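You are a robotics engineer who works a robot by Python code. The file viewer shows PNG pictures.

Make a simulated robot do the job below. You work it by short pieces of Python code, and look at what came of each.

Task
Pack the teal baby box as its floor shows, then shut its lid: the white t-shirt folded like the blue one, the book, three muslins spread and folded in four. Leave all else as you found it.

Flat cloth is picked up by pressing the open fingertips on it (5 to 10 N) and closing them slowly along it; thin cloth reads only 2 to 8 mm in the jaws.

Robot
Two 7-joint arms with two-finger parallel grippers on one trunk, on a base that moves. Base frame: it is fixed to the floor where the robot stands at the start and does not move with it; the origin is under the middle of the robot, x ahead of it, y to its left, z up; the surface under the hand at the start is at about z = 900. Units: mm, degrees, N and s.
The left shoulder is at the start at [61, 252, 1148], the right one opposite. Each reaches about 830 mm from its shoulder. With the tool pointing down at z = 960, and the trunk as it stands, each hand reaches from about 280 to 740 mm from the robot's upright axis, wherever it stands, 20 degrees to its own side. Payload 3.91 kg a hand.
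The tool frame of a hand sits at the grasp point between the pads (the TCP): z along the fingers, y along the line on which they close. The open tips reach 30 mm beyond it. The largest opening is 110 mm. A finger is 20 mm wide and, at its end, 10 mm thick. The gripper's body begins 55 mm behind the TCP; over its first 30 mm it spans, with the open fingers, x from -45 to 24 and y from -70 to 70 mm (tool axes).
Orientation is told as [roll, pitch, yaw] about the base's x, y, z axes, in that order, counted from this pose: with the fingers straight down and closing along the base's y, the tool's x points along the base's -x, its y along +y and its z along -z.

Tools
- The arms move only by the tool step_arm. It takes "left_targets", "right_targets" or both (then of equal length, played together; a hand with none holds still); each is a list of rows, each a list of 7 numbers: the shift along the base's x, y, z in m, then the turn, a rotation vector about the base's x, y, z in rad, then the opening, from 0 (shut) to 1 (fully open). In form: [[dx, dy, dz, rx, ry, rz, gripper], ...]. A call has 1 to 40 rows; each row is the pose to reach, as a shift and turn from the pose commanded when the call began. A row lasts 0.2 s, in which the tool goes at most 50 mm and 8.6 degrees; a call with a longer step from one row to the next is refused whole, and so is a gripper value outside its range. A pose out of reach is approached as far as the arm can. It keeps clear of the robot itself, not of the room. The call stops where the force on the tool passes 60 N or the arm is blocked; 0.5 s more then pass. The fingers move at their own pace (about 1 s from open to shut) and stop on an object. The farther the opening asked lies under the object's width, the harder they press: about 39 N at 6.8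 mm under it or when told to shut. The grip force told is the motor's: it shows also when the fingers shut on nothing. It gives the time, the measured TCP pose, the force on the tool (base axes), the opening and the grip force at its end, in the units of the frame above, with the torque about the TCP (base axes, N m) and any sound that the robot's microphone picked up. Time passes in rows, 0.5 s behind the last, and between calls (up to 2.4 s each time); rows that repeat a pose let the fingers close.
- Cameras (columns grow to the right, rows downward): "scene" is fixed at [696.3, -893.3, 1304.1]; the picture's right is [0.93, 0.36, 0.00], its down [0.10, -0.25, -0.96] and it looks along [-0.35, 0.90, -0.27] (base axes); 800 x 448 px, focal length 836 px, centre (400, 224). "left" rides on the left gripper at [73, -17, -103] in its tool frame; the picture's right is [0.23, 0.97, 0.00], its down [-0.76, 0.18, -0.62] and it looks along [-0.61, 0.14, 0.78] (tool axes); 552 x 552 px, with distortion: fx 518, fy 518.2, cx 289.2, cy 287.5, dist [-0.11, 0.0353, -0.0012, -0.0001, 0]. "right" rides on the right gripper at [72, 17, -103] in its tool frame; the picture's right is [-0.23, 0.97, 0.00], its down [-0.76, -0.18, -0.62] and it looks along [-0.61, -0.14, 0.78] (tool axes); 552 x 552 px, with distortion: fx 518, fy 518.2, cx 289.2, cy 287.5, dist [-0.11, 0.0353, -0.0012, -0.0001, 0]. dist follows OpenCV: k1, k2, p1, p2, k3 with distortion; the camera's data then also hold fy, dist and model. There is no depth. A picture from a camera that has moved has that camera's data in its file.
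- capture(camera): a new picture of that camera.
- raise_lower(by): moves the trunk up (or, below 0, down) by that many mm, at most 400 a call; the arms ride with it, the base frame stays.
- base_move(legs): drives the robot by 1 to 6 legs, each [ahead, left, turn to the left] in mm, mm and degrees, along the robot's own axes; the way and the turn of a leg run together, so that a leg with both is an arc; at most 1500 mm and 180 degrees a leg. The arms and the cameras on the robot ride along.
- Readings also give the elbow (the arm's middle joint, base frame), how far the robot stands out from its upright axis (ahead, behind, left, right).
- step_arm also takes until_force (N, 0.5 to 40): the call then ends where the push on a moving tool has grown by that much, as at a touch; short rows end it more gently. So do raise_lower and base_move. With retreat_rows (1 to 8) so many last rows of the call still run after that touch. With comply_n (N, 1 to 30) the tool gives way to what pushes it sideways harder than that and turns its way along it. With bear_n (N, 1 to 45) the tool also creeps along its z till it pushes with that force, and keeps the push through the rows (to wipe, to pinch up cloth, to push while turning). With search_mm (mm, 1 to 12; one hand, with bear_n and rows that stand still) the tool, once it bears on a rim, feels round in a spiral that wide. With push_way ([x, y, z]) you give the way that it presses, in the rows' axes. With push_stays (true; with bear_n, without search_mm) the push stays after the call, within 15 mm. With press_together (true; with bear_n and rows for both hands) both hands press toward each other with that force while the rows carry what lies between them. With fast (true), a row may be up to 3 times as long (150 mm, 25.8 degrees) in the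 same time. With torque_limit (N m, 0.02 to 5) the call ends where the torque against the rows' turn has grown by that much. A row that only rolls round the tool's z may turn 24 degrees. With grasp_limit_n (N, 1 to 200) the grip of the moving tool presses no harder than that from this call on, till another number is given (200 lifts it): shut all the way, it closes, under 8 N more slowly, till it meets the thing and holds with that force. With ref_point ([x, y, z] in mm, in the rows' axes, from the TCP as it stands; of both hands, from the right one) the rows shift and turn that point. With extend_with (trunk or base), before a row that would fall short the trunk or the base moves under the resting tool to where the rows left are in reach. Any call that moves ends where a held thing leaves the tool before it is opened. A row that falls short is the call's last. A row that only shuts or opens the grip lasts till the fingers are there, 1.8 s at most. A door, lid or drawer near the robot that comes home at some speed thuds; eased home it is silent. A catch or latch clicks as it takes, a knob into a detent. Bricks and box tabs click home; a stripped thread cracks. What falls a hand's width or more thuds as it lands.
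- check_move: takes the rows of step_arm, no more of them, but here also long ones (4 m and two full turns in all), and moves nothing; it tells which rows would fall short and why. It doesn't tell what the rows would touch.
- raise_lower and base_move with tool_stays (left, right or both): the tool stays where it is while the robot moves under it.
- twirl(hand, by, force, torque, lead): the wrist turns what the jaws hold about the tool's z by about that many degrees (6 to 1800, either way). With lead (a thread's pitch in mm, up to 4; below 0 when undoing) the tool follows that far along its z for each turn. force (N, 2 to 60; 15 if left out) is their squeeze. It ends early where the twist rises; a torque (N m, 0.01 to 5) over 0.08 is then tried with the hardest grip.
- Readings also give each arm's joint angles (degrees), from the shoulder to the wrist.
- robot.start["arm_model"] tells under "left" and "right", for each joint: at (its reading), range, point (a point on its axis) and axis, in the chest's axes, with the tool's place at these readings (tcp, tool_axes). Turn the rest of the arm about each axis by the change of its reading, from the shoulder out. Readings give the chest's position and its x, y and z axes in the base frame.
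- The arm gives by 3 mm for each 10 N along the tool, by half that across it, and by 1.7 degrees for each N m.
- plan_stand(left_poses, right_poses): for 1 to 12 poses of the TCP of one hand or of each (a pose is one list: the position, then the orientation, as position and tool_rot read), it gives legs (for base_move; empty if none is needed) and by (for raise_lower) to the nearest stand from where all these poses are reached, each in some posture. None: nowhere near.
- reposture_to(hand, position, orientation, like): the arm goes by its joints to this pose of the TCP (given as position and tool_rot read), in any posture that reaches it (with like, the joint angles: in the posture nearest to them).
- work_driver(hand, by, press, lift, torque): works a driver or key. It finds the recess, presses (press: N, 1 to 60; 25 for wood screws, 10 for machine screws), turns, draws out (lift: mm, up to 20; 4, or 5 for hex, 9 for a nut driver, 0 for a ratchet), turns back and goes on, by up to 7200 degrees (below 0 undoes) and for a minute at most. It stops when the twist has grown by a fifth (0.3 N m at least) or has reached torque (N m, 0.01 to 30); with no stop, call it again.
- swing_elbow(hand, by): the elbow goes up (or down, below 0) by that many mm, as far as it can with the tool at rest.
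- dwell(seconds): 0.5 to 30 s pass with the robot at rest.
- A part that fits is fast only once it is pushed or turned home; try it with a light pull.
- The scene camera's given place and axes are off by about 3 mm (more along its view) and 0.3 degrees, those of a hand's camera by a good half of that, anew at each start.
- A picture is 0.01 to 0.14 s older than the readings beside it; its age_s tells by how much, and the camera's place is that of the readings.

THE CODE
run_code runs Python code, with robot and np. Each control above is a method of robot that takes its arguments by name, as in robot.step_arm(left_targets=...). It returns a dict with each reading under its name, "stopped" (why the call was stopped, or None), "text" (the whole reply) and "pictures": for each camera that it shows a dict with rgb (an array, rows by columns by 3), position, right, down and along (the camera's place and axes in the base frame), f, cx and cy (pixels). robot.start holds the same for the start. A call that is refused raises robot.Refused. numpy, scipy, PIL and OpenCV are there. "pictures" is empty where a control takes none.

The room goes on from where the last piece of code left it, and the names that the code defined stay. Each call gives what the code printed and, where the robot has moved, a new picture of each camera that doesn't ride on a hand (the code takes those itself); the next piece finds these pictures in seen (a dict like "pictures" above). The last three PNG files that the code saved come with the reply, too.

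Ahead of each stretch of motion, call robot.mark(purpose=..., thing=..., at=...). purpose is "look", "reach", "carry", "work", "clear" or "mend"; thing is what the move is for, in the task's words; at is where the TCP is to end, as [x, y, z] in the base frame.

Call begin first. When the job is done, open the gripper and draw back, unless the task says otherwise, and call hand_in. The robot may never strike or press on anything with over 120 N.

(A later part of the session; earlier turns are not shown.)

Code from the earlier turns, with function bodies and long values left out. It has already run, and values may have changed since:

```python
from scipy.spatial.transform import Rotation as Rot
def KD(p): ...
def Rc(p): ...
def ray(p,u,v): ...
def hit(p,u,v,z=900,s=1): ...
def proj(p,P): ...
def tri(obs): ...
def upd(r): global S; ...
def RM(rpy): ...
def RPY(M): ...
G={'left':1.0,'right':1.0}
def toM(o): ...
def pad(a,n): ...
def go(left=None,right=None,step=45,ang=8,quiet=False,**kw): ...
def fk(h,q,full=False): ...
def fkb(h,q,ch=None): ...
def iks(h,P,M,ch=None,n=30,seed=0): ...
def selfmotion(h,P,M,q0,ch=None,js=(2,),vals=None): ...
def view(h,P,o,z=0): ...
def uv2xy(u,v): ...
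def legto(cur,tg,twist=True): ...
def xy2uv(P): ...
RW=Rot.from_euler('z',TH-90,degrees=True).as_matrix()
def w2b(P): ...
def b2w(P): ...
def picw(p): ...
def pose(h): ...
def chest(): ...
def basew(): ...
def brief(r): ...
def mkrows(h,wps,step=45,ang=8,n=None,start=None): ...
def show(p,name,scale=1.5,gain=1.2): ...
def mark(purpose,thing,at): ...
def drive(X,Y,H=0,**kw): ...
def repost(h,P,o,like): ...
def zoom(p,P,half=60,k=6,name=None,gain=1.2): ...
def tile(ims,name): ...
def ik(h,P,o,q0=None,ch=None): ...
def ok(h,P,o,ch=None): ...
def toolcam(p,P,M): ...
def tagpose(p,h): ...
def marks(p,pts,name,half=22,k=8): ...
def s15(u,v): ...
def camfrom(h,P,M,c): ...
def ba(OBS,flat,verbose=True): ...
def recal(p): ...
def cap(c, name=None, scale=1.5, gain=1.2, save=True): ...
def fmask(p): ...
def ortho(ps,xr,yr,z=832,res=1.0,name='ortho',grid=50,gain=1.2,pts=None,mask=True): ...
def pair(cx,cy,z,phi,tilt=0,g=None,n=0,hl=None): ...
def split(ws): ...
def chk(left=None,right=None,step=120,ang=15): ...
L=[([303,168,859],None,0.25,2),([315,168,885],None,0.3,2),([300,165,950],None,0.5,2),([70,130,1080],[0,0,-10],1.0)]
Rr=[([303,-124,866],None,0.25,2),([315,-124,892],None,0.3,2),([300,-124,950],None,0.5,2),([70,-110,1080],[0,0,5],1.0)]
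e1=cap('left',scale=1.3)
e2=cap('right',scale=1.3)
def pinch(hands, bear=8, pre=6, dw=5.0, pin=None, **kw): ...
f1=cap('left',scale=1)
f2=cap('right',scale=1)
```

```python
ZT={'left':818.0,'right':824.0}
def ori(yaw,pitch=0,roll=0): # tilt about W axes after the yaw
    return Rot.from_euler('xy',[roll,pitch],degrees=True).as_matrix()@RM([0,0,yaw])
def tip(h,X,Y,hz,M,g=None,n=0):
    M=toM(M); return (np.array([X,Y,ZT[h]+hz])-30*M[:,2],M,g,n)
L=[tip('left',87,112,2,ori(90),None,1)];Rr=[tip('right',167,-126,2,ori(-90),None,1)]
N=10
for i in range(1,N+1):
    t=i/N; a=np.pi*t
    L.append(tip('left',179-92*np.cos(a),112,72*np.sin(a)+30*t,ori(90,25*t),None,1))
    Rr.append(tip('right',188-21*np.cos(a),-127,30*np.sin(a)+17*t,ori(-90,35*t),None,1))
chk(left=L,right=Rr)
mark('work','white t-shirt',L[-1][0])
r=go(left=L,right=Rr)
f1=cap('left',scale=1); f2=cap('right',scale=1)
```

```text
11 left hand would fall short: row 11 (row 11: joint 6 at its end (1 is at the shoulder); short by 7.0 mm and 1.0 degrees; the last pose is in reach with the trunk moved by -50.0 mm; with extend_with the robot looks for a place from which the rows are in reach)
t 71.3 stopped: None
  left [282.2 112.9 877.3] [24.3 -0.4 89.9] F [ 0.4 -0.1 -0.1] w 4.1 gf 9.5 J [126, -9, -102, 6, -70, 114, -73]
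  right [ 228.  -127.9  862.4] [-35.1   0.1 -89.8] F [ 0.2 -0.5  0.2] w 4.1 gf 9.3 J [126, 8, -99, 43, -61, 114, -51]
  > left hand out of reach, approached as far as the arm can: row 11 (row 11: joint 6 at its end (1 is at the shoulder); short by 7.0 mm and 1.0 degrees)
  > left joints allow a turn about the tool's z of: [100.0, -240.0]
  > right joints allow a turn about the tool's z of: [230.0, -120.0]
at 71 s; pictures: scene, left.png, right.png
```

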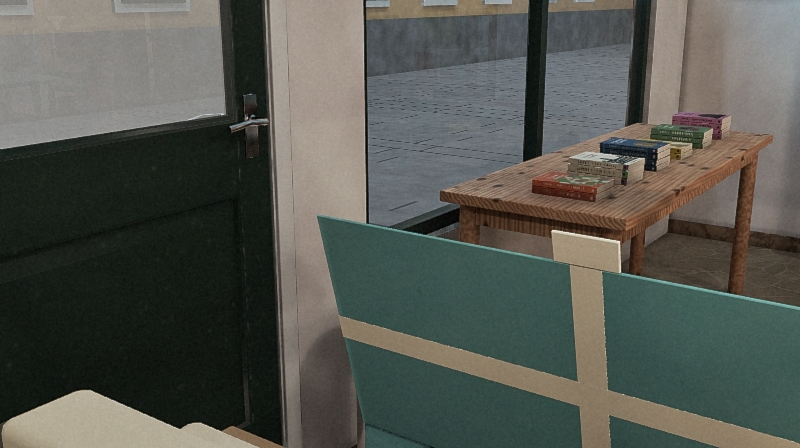

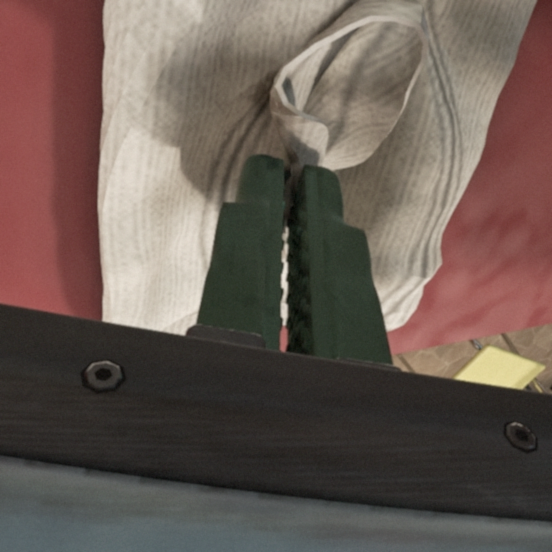

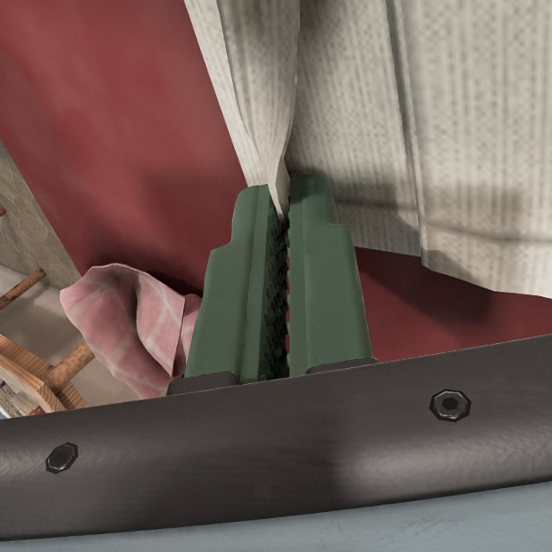

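```python
_=ortho([f2,f1],(120,380),(-200,240),z=838,res=0.45,grid=20)
show(f1,'left',1.6)
```

```text
at 71 s; pictures: ortho.png, left.png
```

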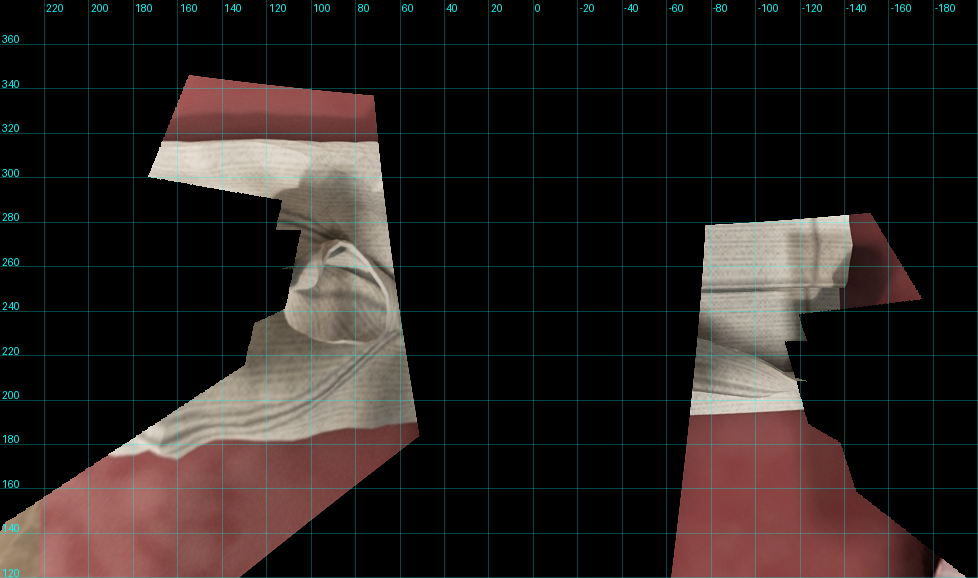

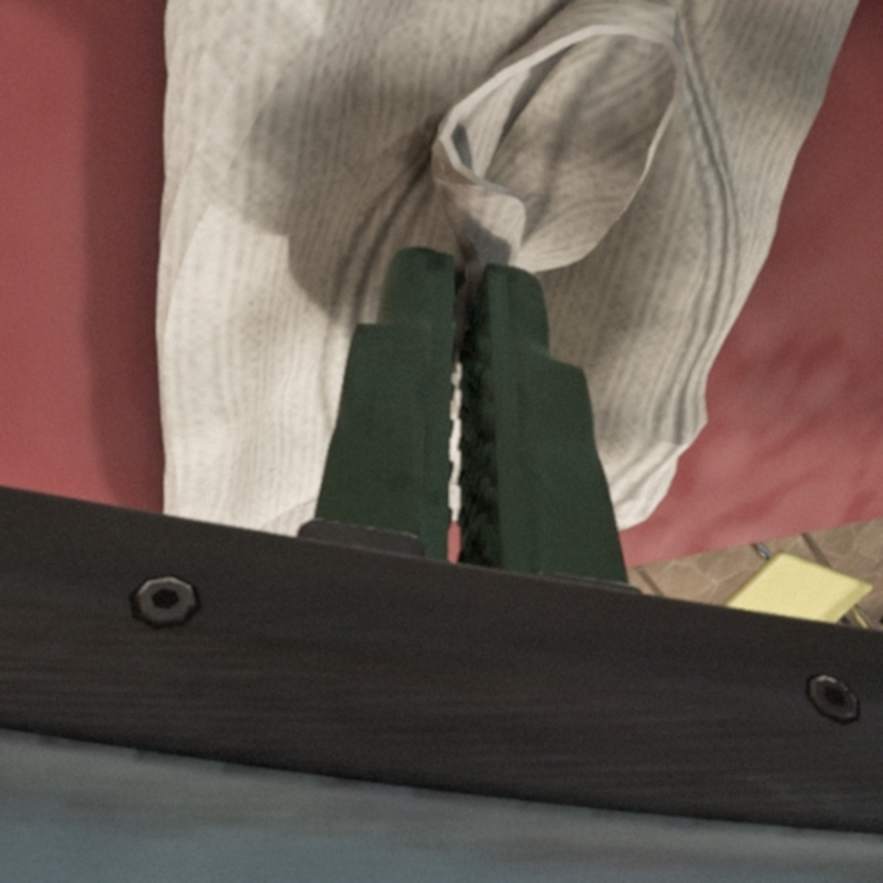

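```python
L=[tip('left',285,110,30,ori(90,12),None,2),tip('left',287,110,30,ori(90,12),0.22,2),tip('left',302,110,55,ori(90,10),0.3,2),tip('left',280,110,120,ori(80,0),0.5,2),([110,110,1060],[0,0,-10],1.0)]
Rr=[tip('right',212,-127,17,ori(-90,35),None,2),tip('right',214,-127,19,ori(-90,35),0.16,2),tip('right',238,-127,35,ori(-90,25),0.25,2),tip('right',240,-127,100,ori(-80,10),0.5,2),([110,-110,1060],[0,0,8],1.0)]
mark('clear','white t-shirt',[110,110,1060])
r=go(left=L,right=Rr)
e1=cap('left',scale=1.3); e2=cap('right',scale=1.3)
_=ortho([e2,e1],(80,420),(-260,280),z=840,res=0.6)
```

```text
t 76.3 stopped: None
  left [ 110.1  109.2 1060.1] [ -0.2  -0.1 -10.2] F [ 0.  -0.1  0. ] w 109.9 gf 0.1 J [149, 30, -83, 100, -64, 103, -115]
  right [ 109.4 -110.3 1059.1] [-0.2 -0.4  8.1] F [ 0.6 -0.3 -0.4] w 109.9 gf 0.0 J [148, 28, -82, 100, -65, 104, -111]
  > left joints allow a turn about the tool's z of: [60.0, -290.0]
  > right joints allow a turn about the tool's z of: [290.0, -60.0]
at 76 s; pictures: scene, left.png, right.png, ortho.png
```

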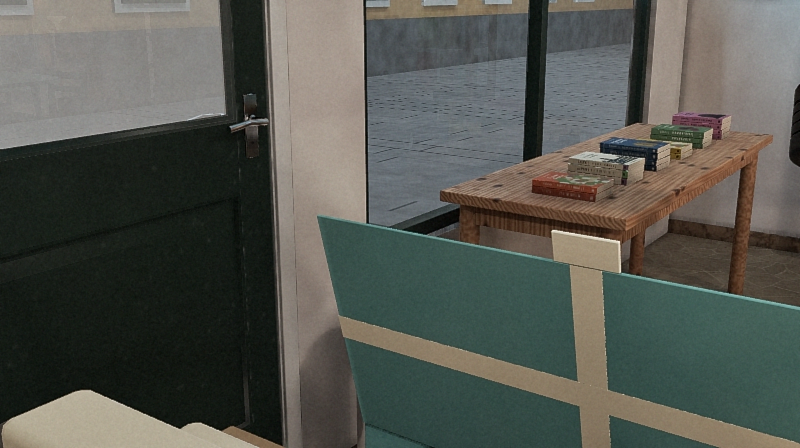

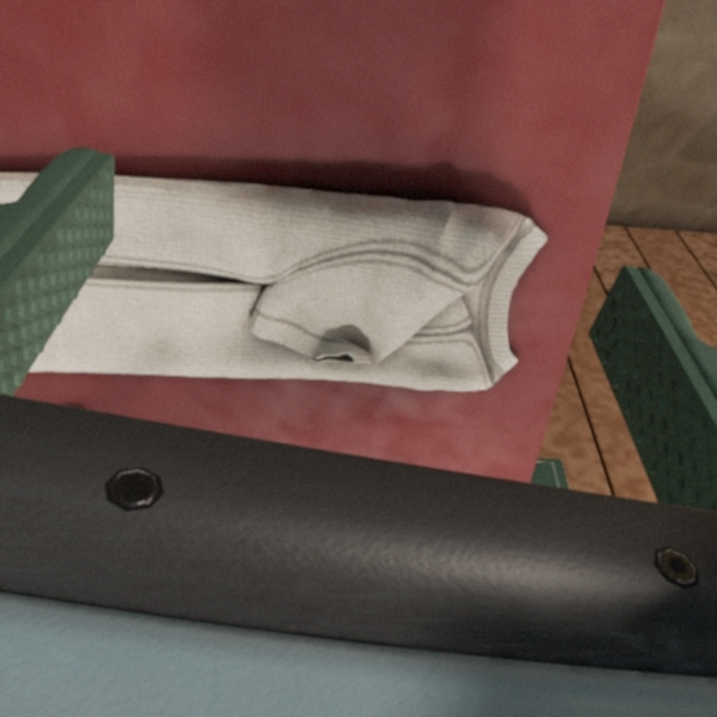

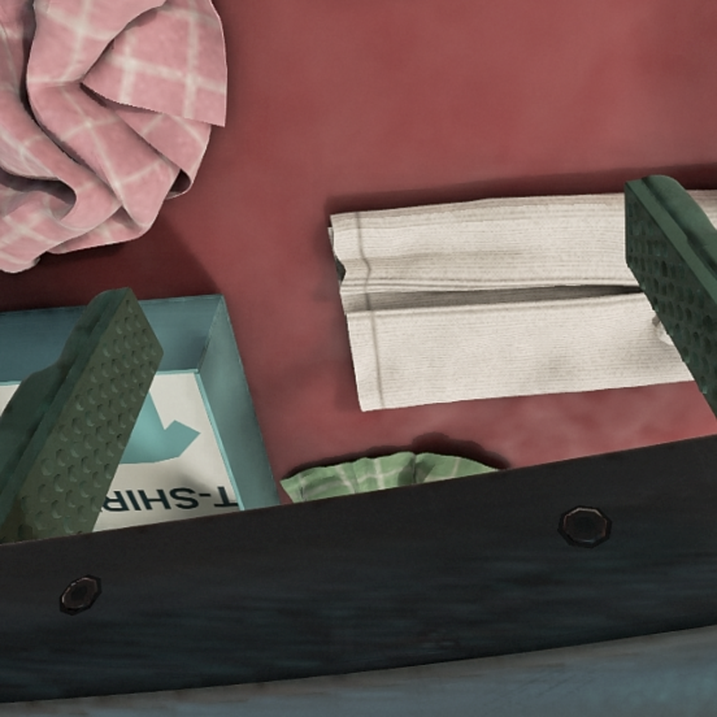

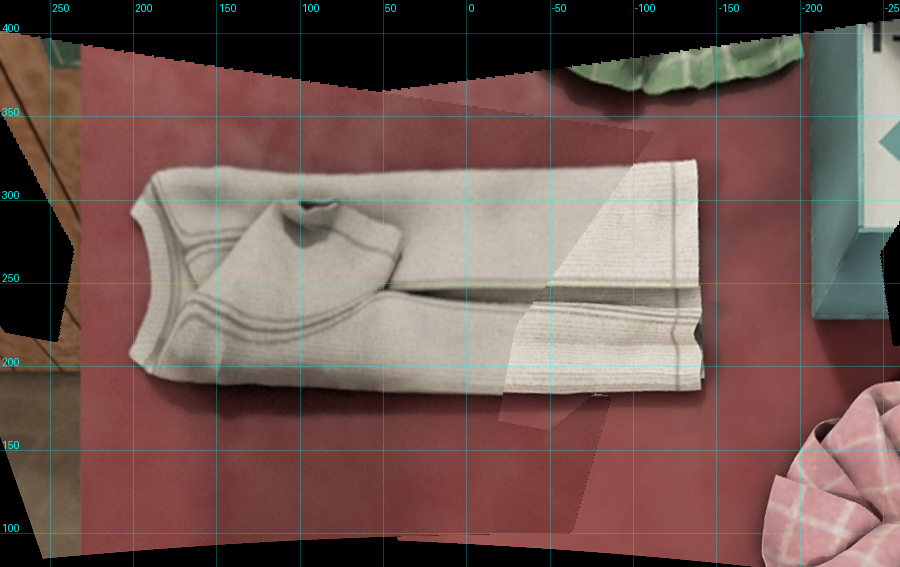

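```python
mark('reach','white t-shirt',[254,163,850])
r=drive(-262,-20)
r=go(left=[([254,163,920],[0,0,0],0.42),([254,163,895],None,None,1)],right=[([190,-260,1080],[0,0,20])])
f1=cap('left',scale=1); e2=cap('right',scale=1.3)
_=ortho(f1,(160,360),(60,260),z=840,res=0.4,grid=20,pts=[(244,140),(264,140),(244,186),(264,186)])
```

```text
base [-262.9  -23.     0. ] [510.0, 320.0, 460.0, 450.0] None
t 79.1 stopped: None
  left [253.  163.2 895.7] [ 0.  -0.2 -0.1] F [ 0.  -0.1  0.2] w 46.2 gf 0.1 J [134, 40, -93, 103, -81, 91, -117]
  right [ 189.  -260.3 1080.2] [ 0.  -0.2 19.8] F [ 0.2 -0.3 -0.2] w 109.9 gf 0.0 J [148, 47, -78, 104, -65, 113, -135]
  > left joints allow a turn about the tool's z of: [50.0, -290.0]
  > right joints allow a turn about the tool's z of: [310.0, -30.0]
at 79 s; pictures: scene, left.png, right.png, ortho.png
```

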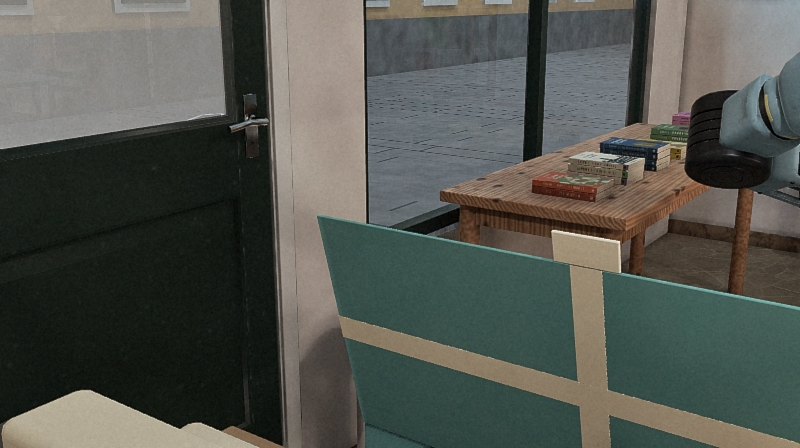

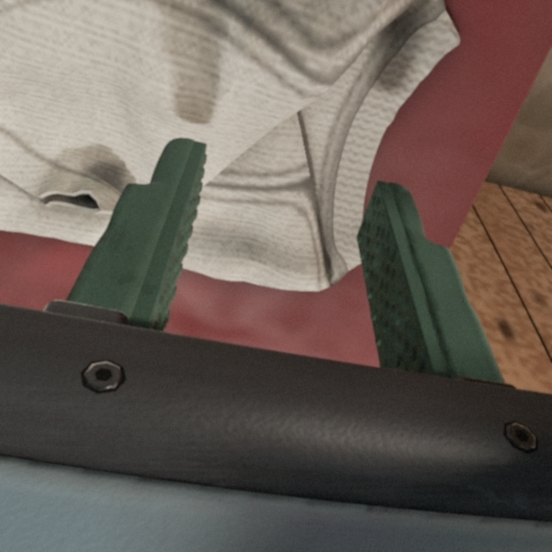

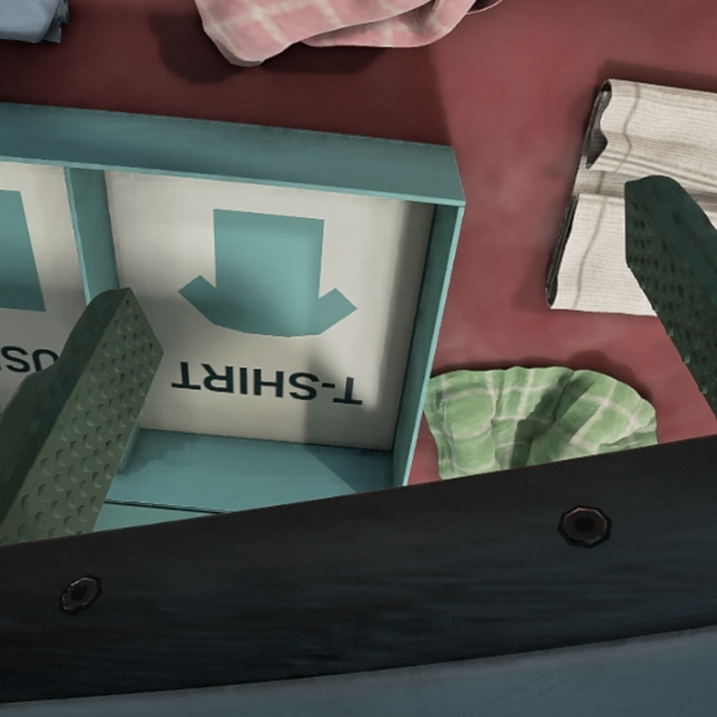

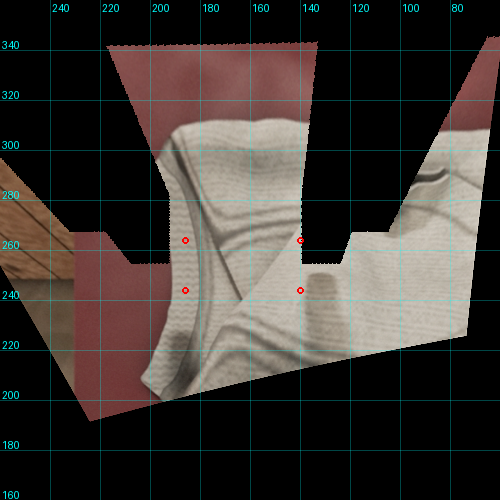

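```python
def pinch(hands,bear=8,pre=6,dw=5.0,pin=None,**kw):
    a={}; n=0; pin=pin or {}
    for h in hands:
        w0=w=G[h]*110; ws=[w]*pre
        while w-dw>12.5: w-=dw; ws.append(w)
        d=RW@np.array(pin.get(h,[0,0,0]),float)
        rows=[list(d*(w0-w)/2000)+[0,0,0,w/110] for w in ws]; rows+=[rows[-1][:6]+[0]]*2
        a[h]=[[float(x) for x in r] for r in rows]; n=max(n,len(rows))
    args={h+'_targets':[a[h][0]]*(n-len(a[h]))+a[h] for h in hands}
    r=upd(robot.step_arm(**args,bear_n=bear,**kw))
    for h in hands: G[h]=0.0
    brief(r); return r
r=go(left=[([252,162,864],None,None,3)],quiet=True)
mark('work','white t-shirt',[252,146,850])
r=pinch(['left'],bear=9,pre=7,pin={'left':[0,-1,0]})
f1=cap('left',scale=1)
```

```text
t 88.1 stopped: None
  left [252.2 146.1 851.3] [-0.3 -0.2  0. ] F [ 0.1 -1.1  9.8] w 5.2 gf 4.2 J [129, 38, -94, 103, -86, 87, -114]
  right [ 188.6 -260.2 1080.4] [-0.1 -0.2 19.8] F [ 0.3 -0.2 -0.2] w 109.9 gf 0.0 J [148, 46, -78, 104, -65, 113, -135]
  > left_mean force: [-1.44, 0.84, 8.17]
  > right_mean force: [-0.27, -0.2, -0.17]
  > left joints allow a turn about the tool's z of: [50.0, -290.0]
at 88 s; pictures: scene, left.png
```

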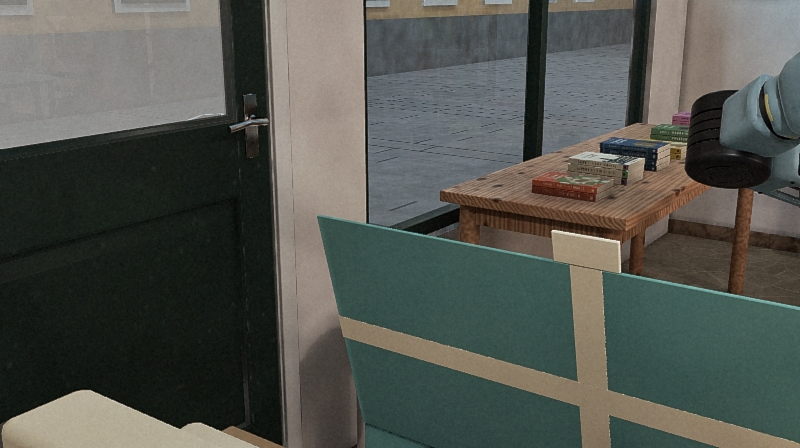

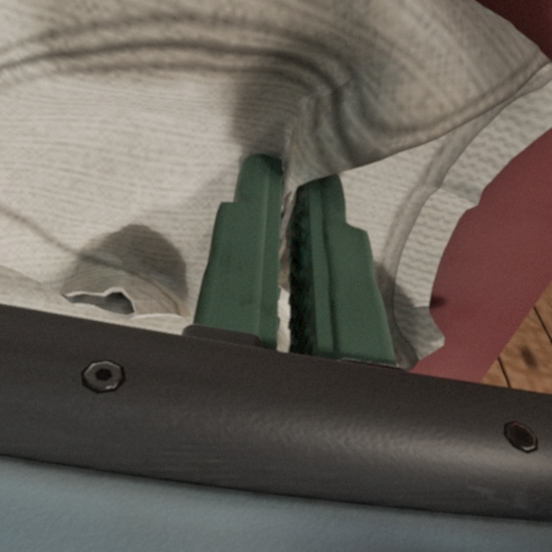

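```python
_=ortho(f1,(180,320),(80,240),z=828,res=0.25,grid=10,mask=False)
show(f1,'left',1.6)
print(r['text'])
```

```text
clock: 88.1
left_position: [1275.9, -203.1, 851.3]
left_tool_rot: [-0.3, -0.2, -104.5]
left_force: [-1.1, 0.2, 9.8]
left_mean force: [-1.44, 0.84, 8.17]
left_moment: [0.07, 0.14, 0.03]
left_width: 5.2
left_gripper_force: 4.2
left_joint angles: [129.6, 38.5, -94.9, 103.9, -86.3, 87.2, -114.9]
left_elbow: [1574.0, -118.1, 1052.0]
right_position: [898.5, -39.8, 1080.4]
right_tool_rot: [-0.1, -0.2, -84.7]
right_force: [-0.3, -0.2, -0.2]
right_mean force: [-0.27, -0.2, -0.17]
right_moment: [0.03, -0.04, 0.01]
right_width: 109.9
right_gripper_force: 0.0
right_joint angles: [148.8, 46.9, -78.7, 104.0, -65.0, 113.1, -135.6]
right_elbow: [705.1, 159.9, 1138.0]
left joints allow a turn about the tool's z of: [50.0, -290.0]
trunk travel left (down, up): [-291.0, 223.0]
robot x, y, heading: [1240.9, 337.6, -104.5]
stands out: [570.0, 320.0, 500.0, 550.0]
chest position: [1224.5, 275.8, 1039.7]
chest axes: [[-0.2051, -0.8018, -0.5614], [0.9688, -0.248, 0.0003], [-0.1394, -0.5438, 0.8276]]
at 88 s; pictures: ortho.png, left.png
```

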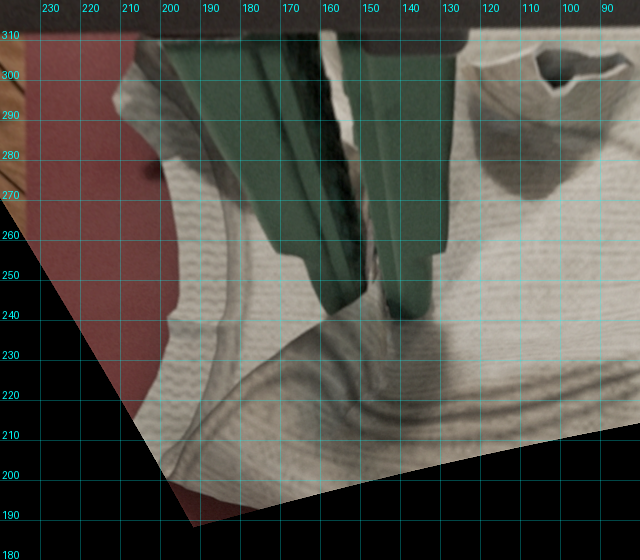

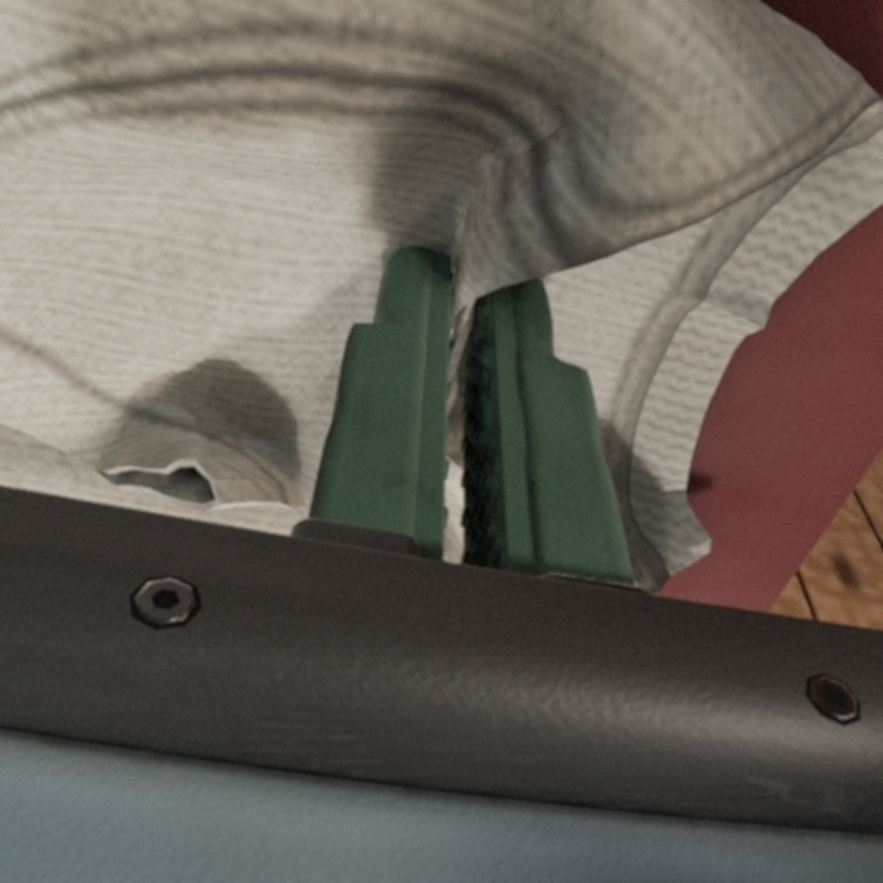

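```python
mark('mend','white t-shirt',[252,165,853])
P,M=pose('left')
Mt=ori(0,0,-10)
r=go(left=[(P+[0,0,1],None,0.13,1),(P+[0,16,2],None,0.42,4),(P+[0,17,12],None,0.42,1),tip('left',252,161,14,Mt,0.42,2)])
f1=cap('left',scale=1.2)
_=ortho(f1,(180,320),(80,240),z=828,res=0.25,grid=10,mask=False,pts=[(242,184),(262,184),(242,139),(262,139)])
```

```text
t 90.2 stopped: None
  left [252.1 167.1 857.3] [-9.5  0.1  0.2] F [ 0.1 -0.1  0.2] w 46.2 gf 0.0 J [127, 45, -91, 105, -82, 82, -120]
  right [ 189.1 -259.8 1080.3] [-0.1 -0.2 19.8] F [ 0.3 -0.2  0.1] w 109.9 gf 0.1 J [148, 46, -78, 104, -65, 113, -135]
  > left joints allow a turn about the tool's z of: [50.0, -290.0]
at 90 s; pictures: scene, left.png, ortho.png
```

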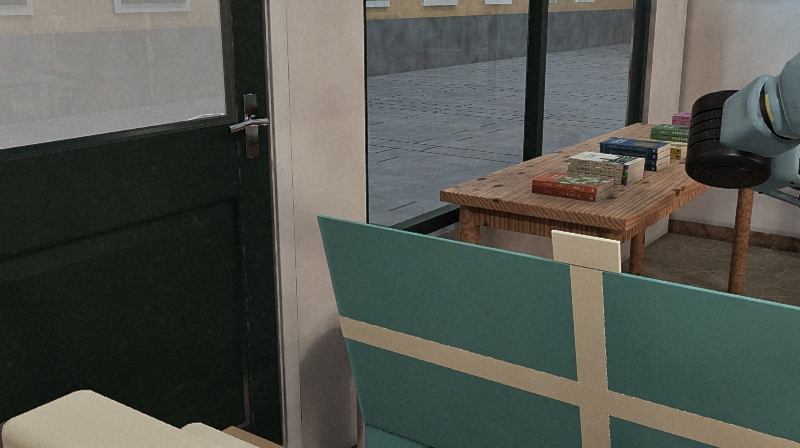

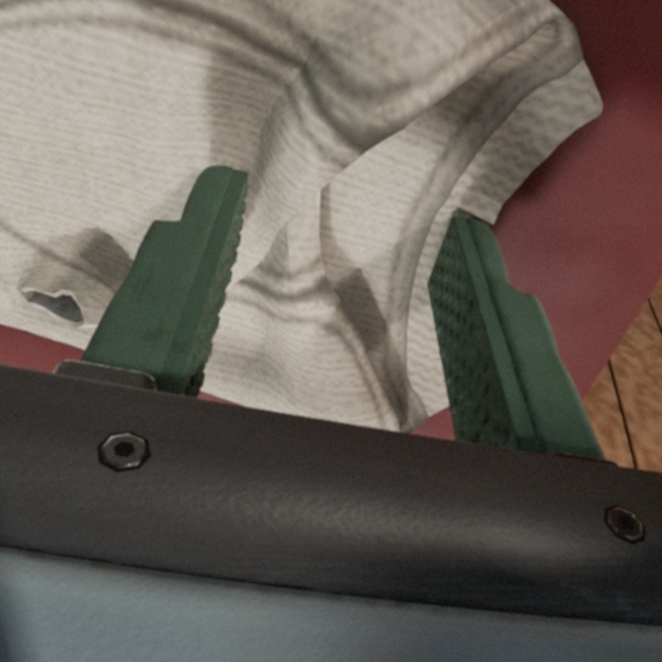

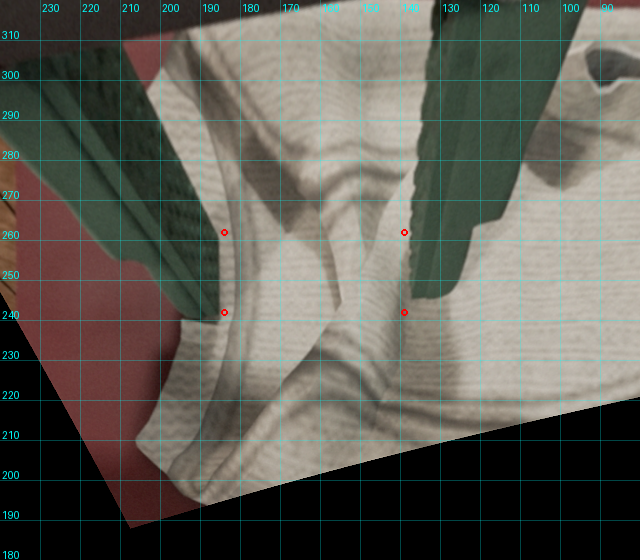

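```python
P,M=pose('left')
r=go(left=[(P+[0,-2,0],None,None,1)],quiet=True)
r=pinch(['left'],bear=8,pre=5,pin={'left':[0,-1,-0.17]})
f1=cap('left',scale=1.2)
```

```text
t 98.3 stopped: None
  left [252.8 148.9 850. ] [-9.7  0.   0.2] F [0.5 2.2 8. ] w 6.7 gf 5.7 J [126, 43, -90, 105, -83, 81, -118]
  right [ 188.6 -260.2 1080.4] [-0.1 -0.2 19.8] F [ 0.2 -0.3 -0.1] w 109.9 gf 0.1 J [148, 46, -78, 104, -65, 113, -135]
  > left_mean force: [1.91, -0.91, 7.76]
  > right_mean force: [-0.35, -0.11, 0.01]
  > left joints allow a turn about the tool's z of: [50.0, -290.0]
at 98 s; pictures: scene, left.png
```

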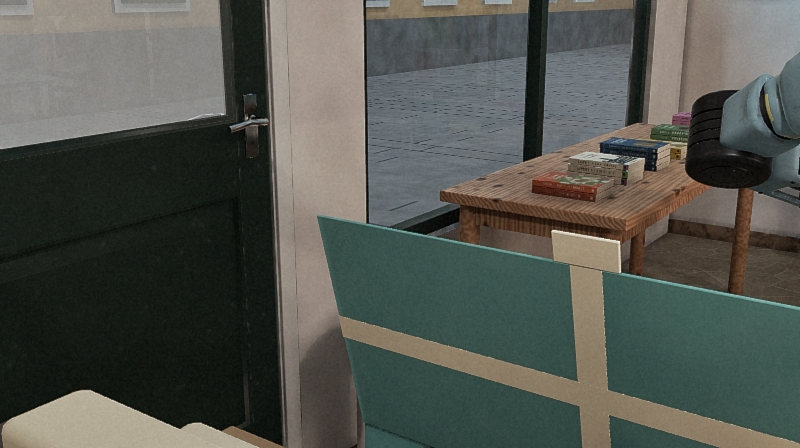

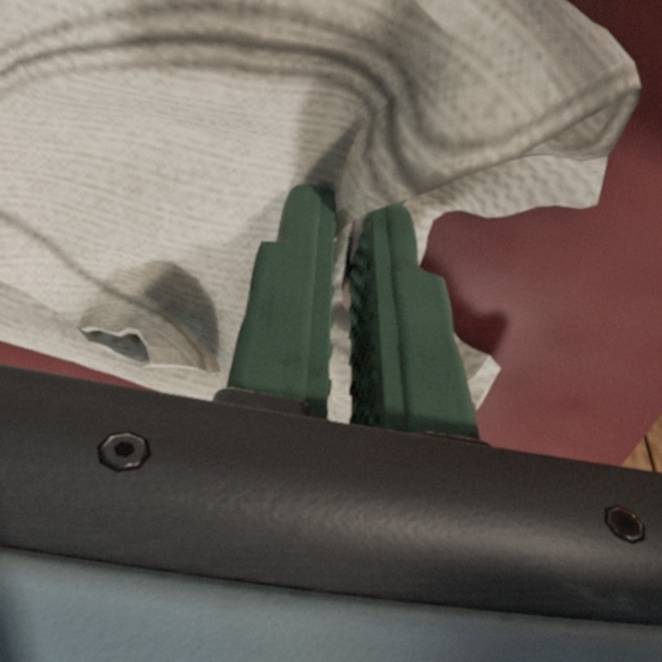

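```python
mark('work','white t-shirt',[252,-90,880])
r=go(left=[tip('left',252,143,4,Mt,0,2),tip('left',252,136,30,ori(0,0,-8),0,2),tip('left',252,118,58,ori(0,0,-4),0,2)],grasp_limit_n=30)
f1=cap('left',scale=1.2); e2=cap('right',scale=1)
```

```text
t 100.0 stopped: None
  left [251.2 119.8 902.2] [-4.1 -0.1 -0.3] F [0.1 0.1 0. ] w 4.4 gf 29.3 J [131, 36, -89, 102, -81, 90, -113]
  right [ 189.  -260.1 1080.3] [-0.1 -0.2 19.8] F [ 0.2 -0.4  0.1] w 109.9 gf 0.1 J [148, 46, -78, 104, -65, 113, -135]
  > left joints allow a turn about the tool's z of: [50.0, -290.0]
at 100 s; pictures: scene, left.png, right.png
```

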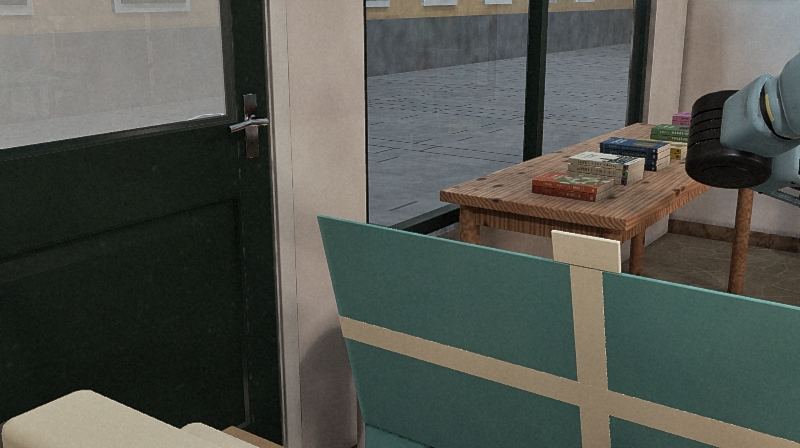

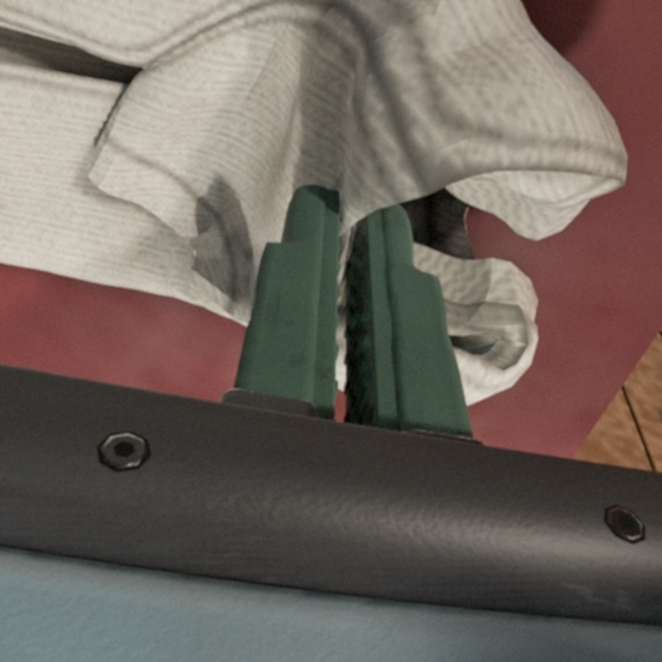

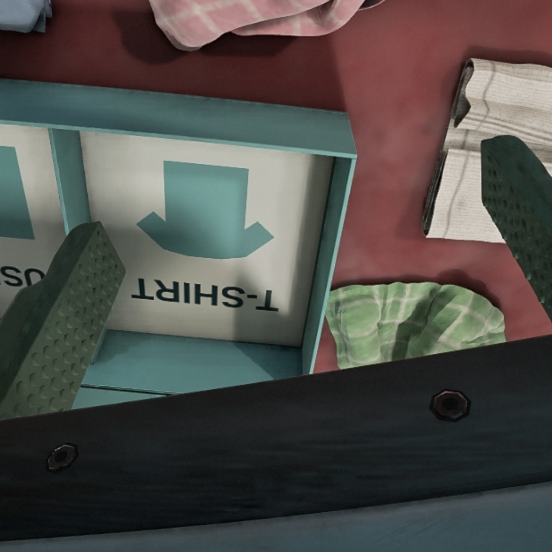

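```python
L=[tip('left',252,85,88,ori(0,0,2),0,2),tip('left',252,45,108,ori(0,0,8),0,2),tip('left',252,0,108,ori(0,0,14),0,2),tip('left',252,-40,90,ori(0,0,20),0,2),tip('left',252,-68,60,ori(0,0,25),0,2),tip('left',252,-82,34,ori(0,0,27),0,2)]
Rr=[([90,-340,1080],[0,0,55],1.0)]
chk(left=L,right=Rr)
r=go(left=L,right=Rr)
f1=cap('left',scale=1.2); e2=cap('right',scale=1.4)
```

```text
12 left hand would fall short: row 10, 11, 12 (row 10: the arm would meet the robot's body; short by 22.0 mm and 3.0 degrees; no clear posture reaches the last pose from here; it does with the base 0.0 mm ahead and -100.0 to the left; it does with the tool turned by [4.0, 15.0, 0.0] degrees about the base axes; with extend_with the robot looks for a place from which the rows are in reach)
t 102.5 stopped: None
  left [251.7 -64.7 920.8] [22.4  0.1  0.3] F [0.2 0.1 0. ] w 4.4 gf 29.4 J [140, -9, -101, 64, -76, 105, -108]
  right [  90.5 -339.4 1079.8] [ 0.2  0.  55.1] F [ 0.  -0.5  0. ] w 109.9 gf 0.0 J [159, 67, -82, 120, -54, 115, -172]
  > left hand out of reach, approached as far as the arm can: row 10 (row 10: the arm would meet the robot's body; short by 22.0 mm and 3.0 degrees)
  > left joints allow a turn about the tool's z of: [60.0, 0.0]
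  > right joints allow a turn about the tool's z of: [340.0, 0.0]
at 103 s; pictures: scene, left.png, right.png
```

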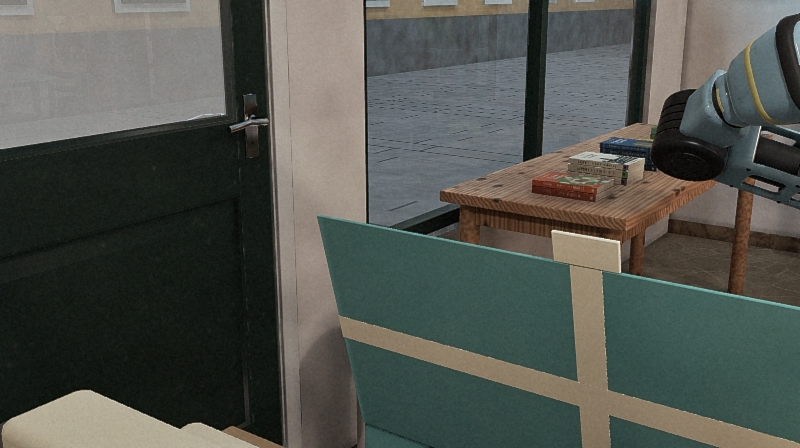

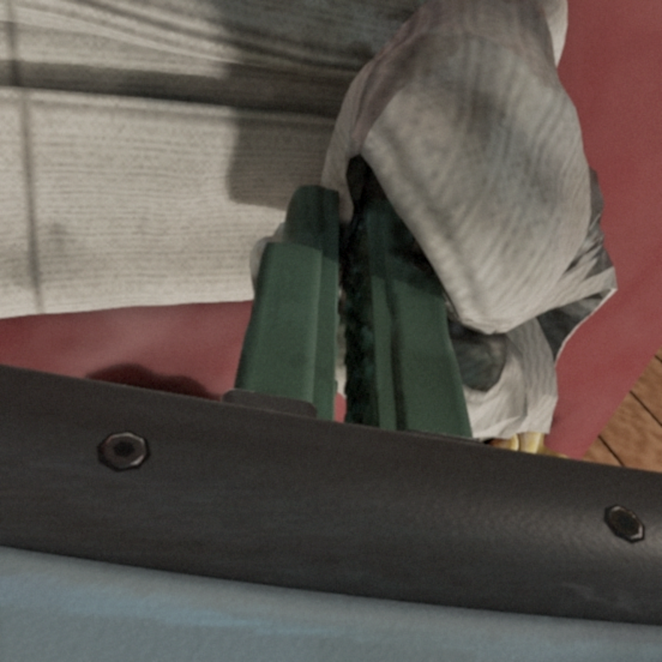

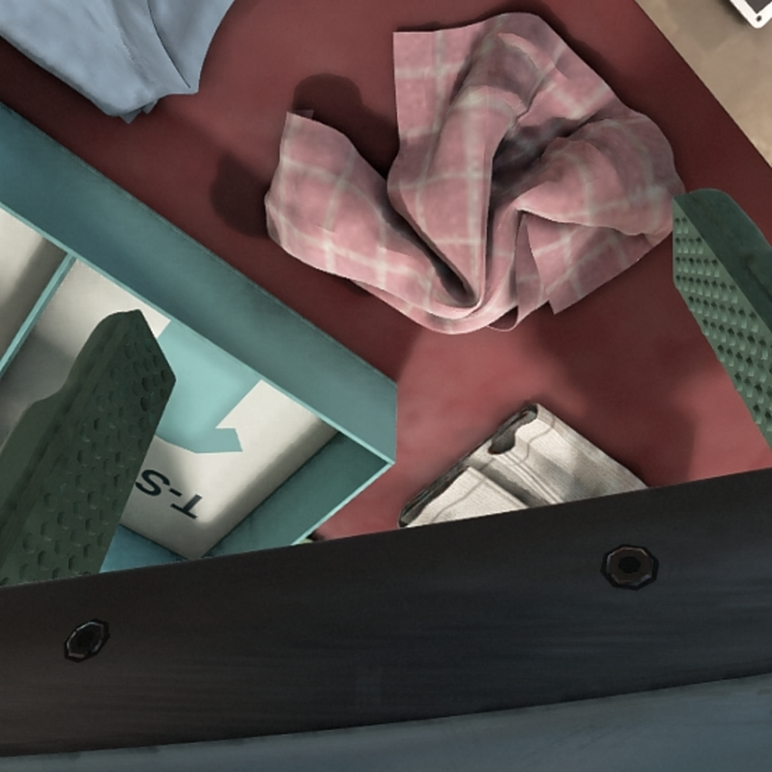

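```python
def reach_ok(left=None,right=None,step=120,ang=15):
    a={}
    L=mkrows('left',left,step,ang) if left else None; R=mkrows('right',right,step,ang) if right else None
    n=max(len(L or []),len(R or []))
    if L: a['left_targets']=pad(L,n)
    if R: a['right_targets']=pad(R,n)
    t=robot.check_move(**a)['text']
    if 'every row is in reach' not in t: print(n,t); return False
    return True
def gos(left=None,right=None,**kw):
    if not reach_ok(left,right,kw.get('step',45),kw.get('ang',8)): raise RuntimeError('out of reach, not moved')
    return go(left=left,right=right,**kw)
r=drive(-255,-120,tool_stays='both'); brief(r)
r=gos(right=[([100,-200,1030],[12,-5,35])])
e2=cap('right',scale=1.6)
```

```text
base [-2.561e+02 -1.167e+02  1.000e-01] [560.0, 320.0, 330.0, 560.0] None
t 105.2 stopped: None
  left [251.5 -61.7 920.3] [22.4  0.2  0.3] F [ 0.  -0.1  0.1] w 4.4 gf 28.8 J [141, 8, -101, 85, -77, 104, -105]
  right [  90.3 -336.  1079.9] [ 0.3  0.  55.1] F [ 0.3 -0.4 -0.3] w 109.9 gf 0.0 J [160, 52, -83, 123, -50, 105, -157]
t 107.1 stopped: None
  left [251.2 -62.3 920.5] [22.4  0.2  0.3] F [0.1 0.  0.2] w 4.4 gf 29.0 J [141, 8, -101, 85, -77, 104, -105]
  right [  99.6 -199.8 1030. ] [12.  -4.9 34.9] F [ 0.  -0.4  0.4] w 109.9 gf 0.0 J [148, 36, -80, 122, -57, 85, -125]
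  > right joints allow a turn about the tool's z of: [310.0, -50.0]
at 107 s; pictures: scene, right.png
```

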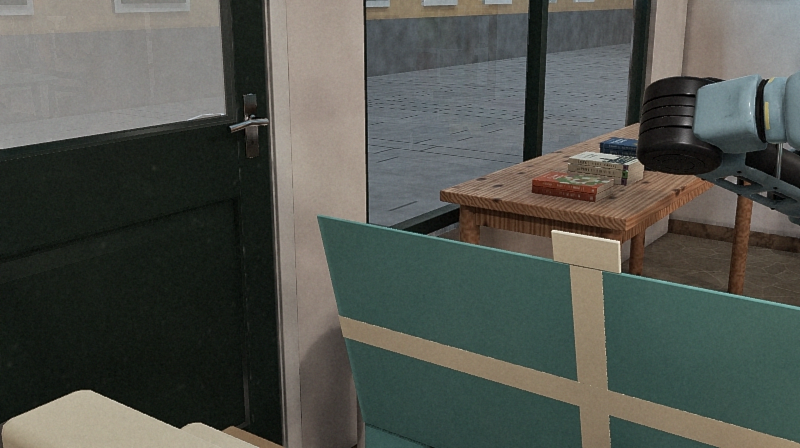

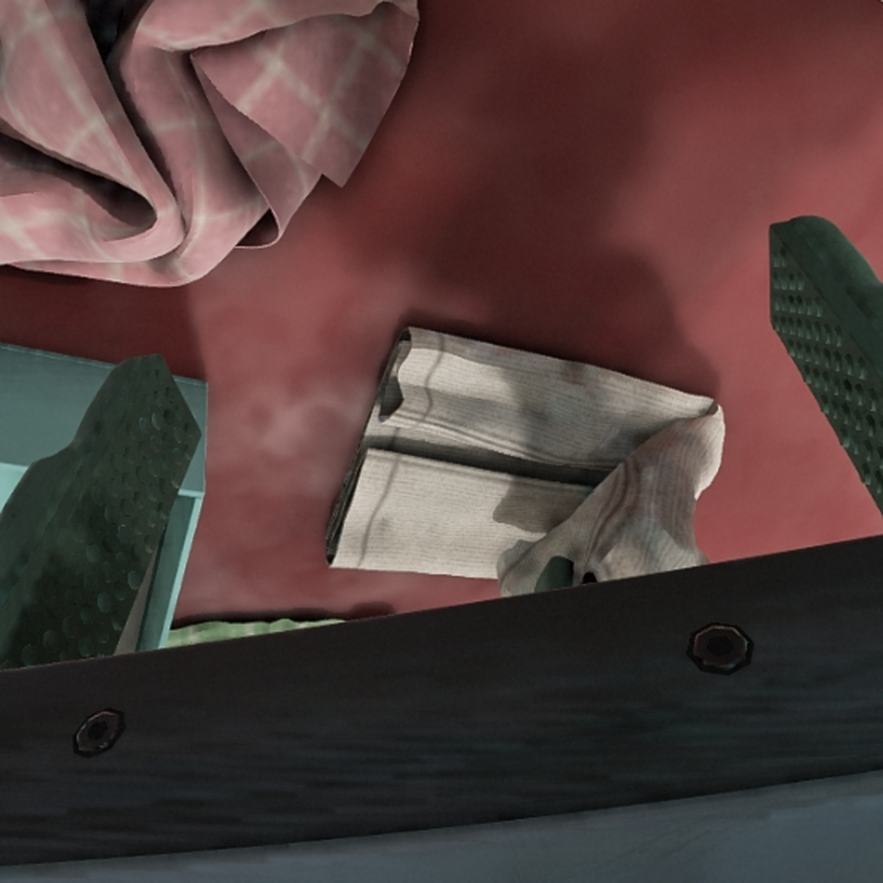

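```python
L=[tip('left',252,-68,56,ori(0,0,26),0,2),tip('left',252,-82,34,ori(0,0,28),0,2)]
r=gos(left=L)
e2=cap('right',scale=1.6); f1=cap('left',scale=1.2)
```

```text
t 108.4 stopped: None
  left [251.8 -96.  878.1] [28.  -0.2  0. ] F [0.  0.2 0.1] w 4.4 gf 29.4 J [139, -1, -108, 78, -77, 102, -104]
  right [ 100.  -200.7 1030.2] [12.1 -5.  35. ] F [-0.1 -0.2 -0.1] w 109.9 gf 0.0 J [148, 36, -81, 122, -57, 85, -125]
  > left joints allow a turn about the tool's z of: [60.0, -240.0]
at 110 s; pictures: scene, right.png, left.png
```

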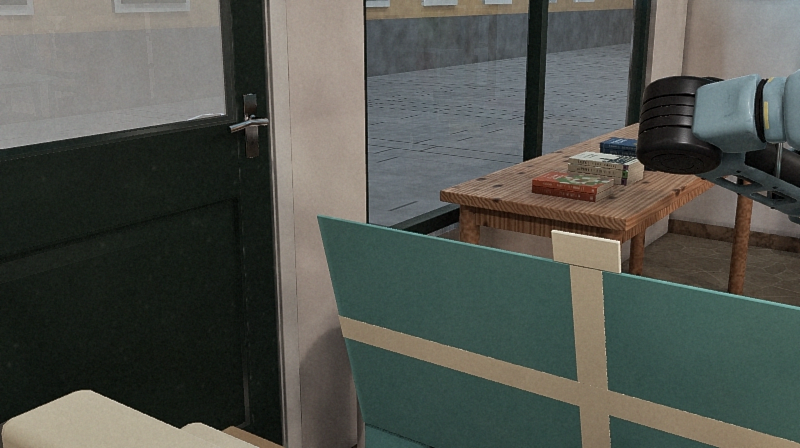

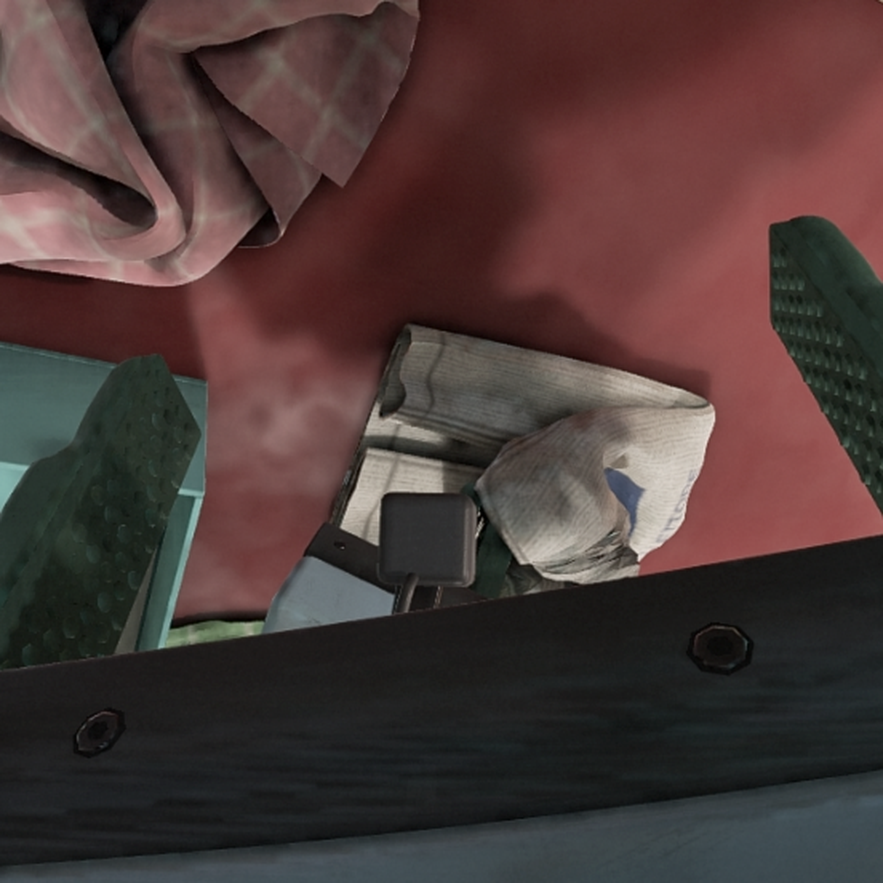

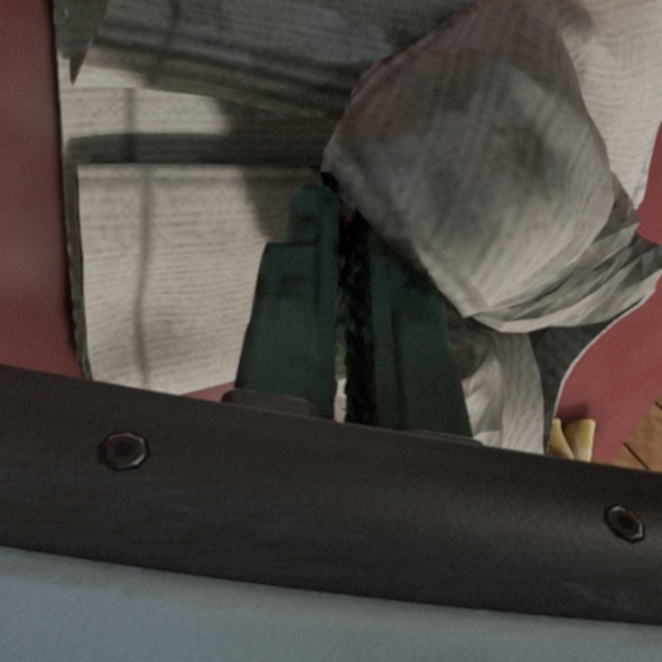

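```python
mark('clear','white t-shirt',[200,0,1040])
L=[tip('left',252,-84,34,ori(0,0,28),0.16,2),tip('left',252,-104,42,ori(0,0,24),0.2,2),tip('left',252,-125,62,ori(0,0,16),0.2,2),tip('left',250,-125,110,ori(0,0,8),0.4,2),([170,-20,1040],[0,0,-15],1.0)]
r=gos(left=L)
e2=cap('right',scale=1.6); f1=cap('left',scale=1.4)
```

```text
t 113.6 stopped: None
  left [ 170.3  -19.4 1040.5] [  0.    0.  -15.2] F [ 0.6  0.2 -0.1] w 109.9 gf 0.0 J [150, 29, -85, 107, -62, 99, -114]
  right [  99.9 -200.9 1030.3] [12.1 -5.  35. ] F [ 0.1 -0.3 -0.1] w 109.9 gf 0.0 J [149, 36, -80, 122, -57, 85, -125]
  > left joints allow a turn about the tool's z of: [60.0, -290.0]
at 114 s; pictures: scene, right.png, left.png
```

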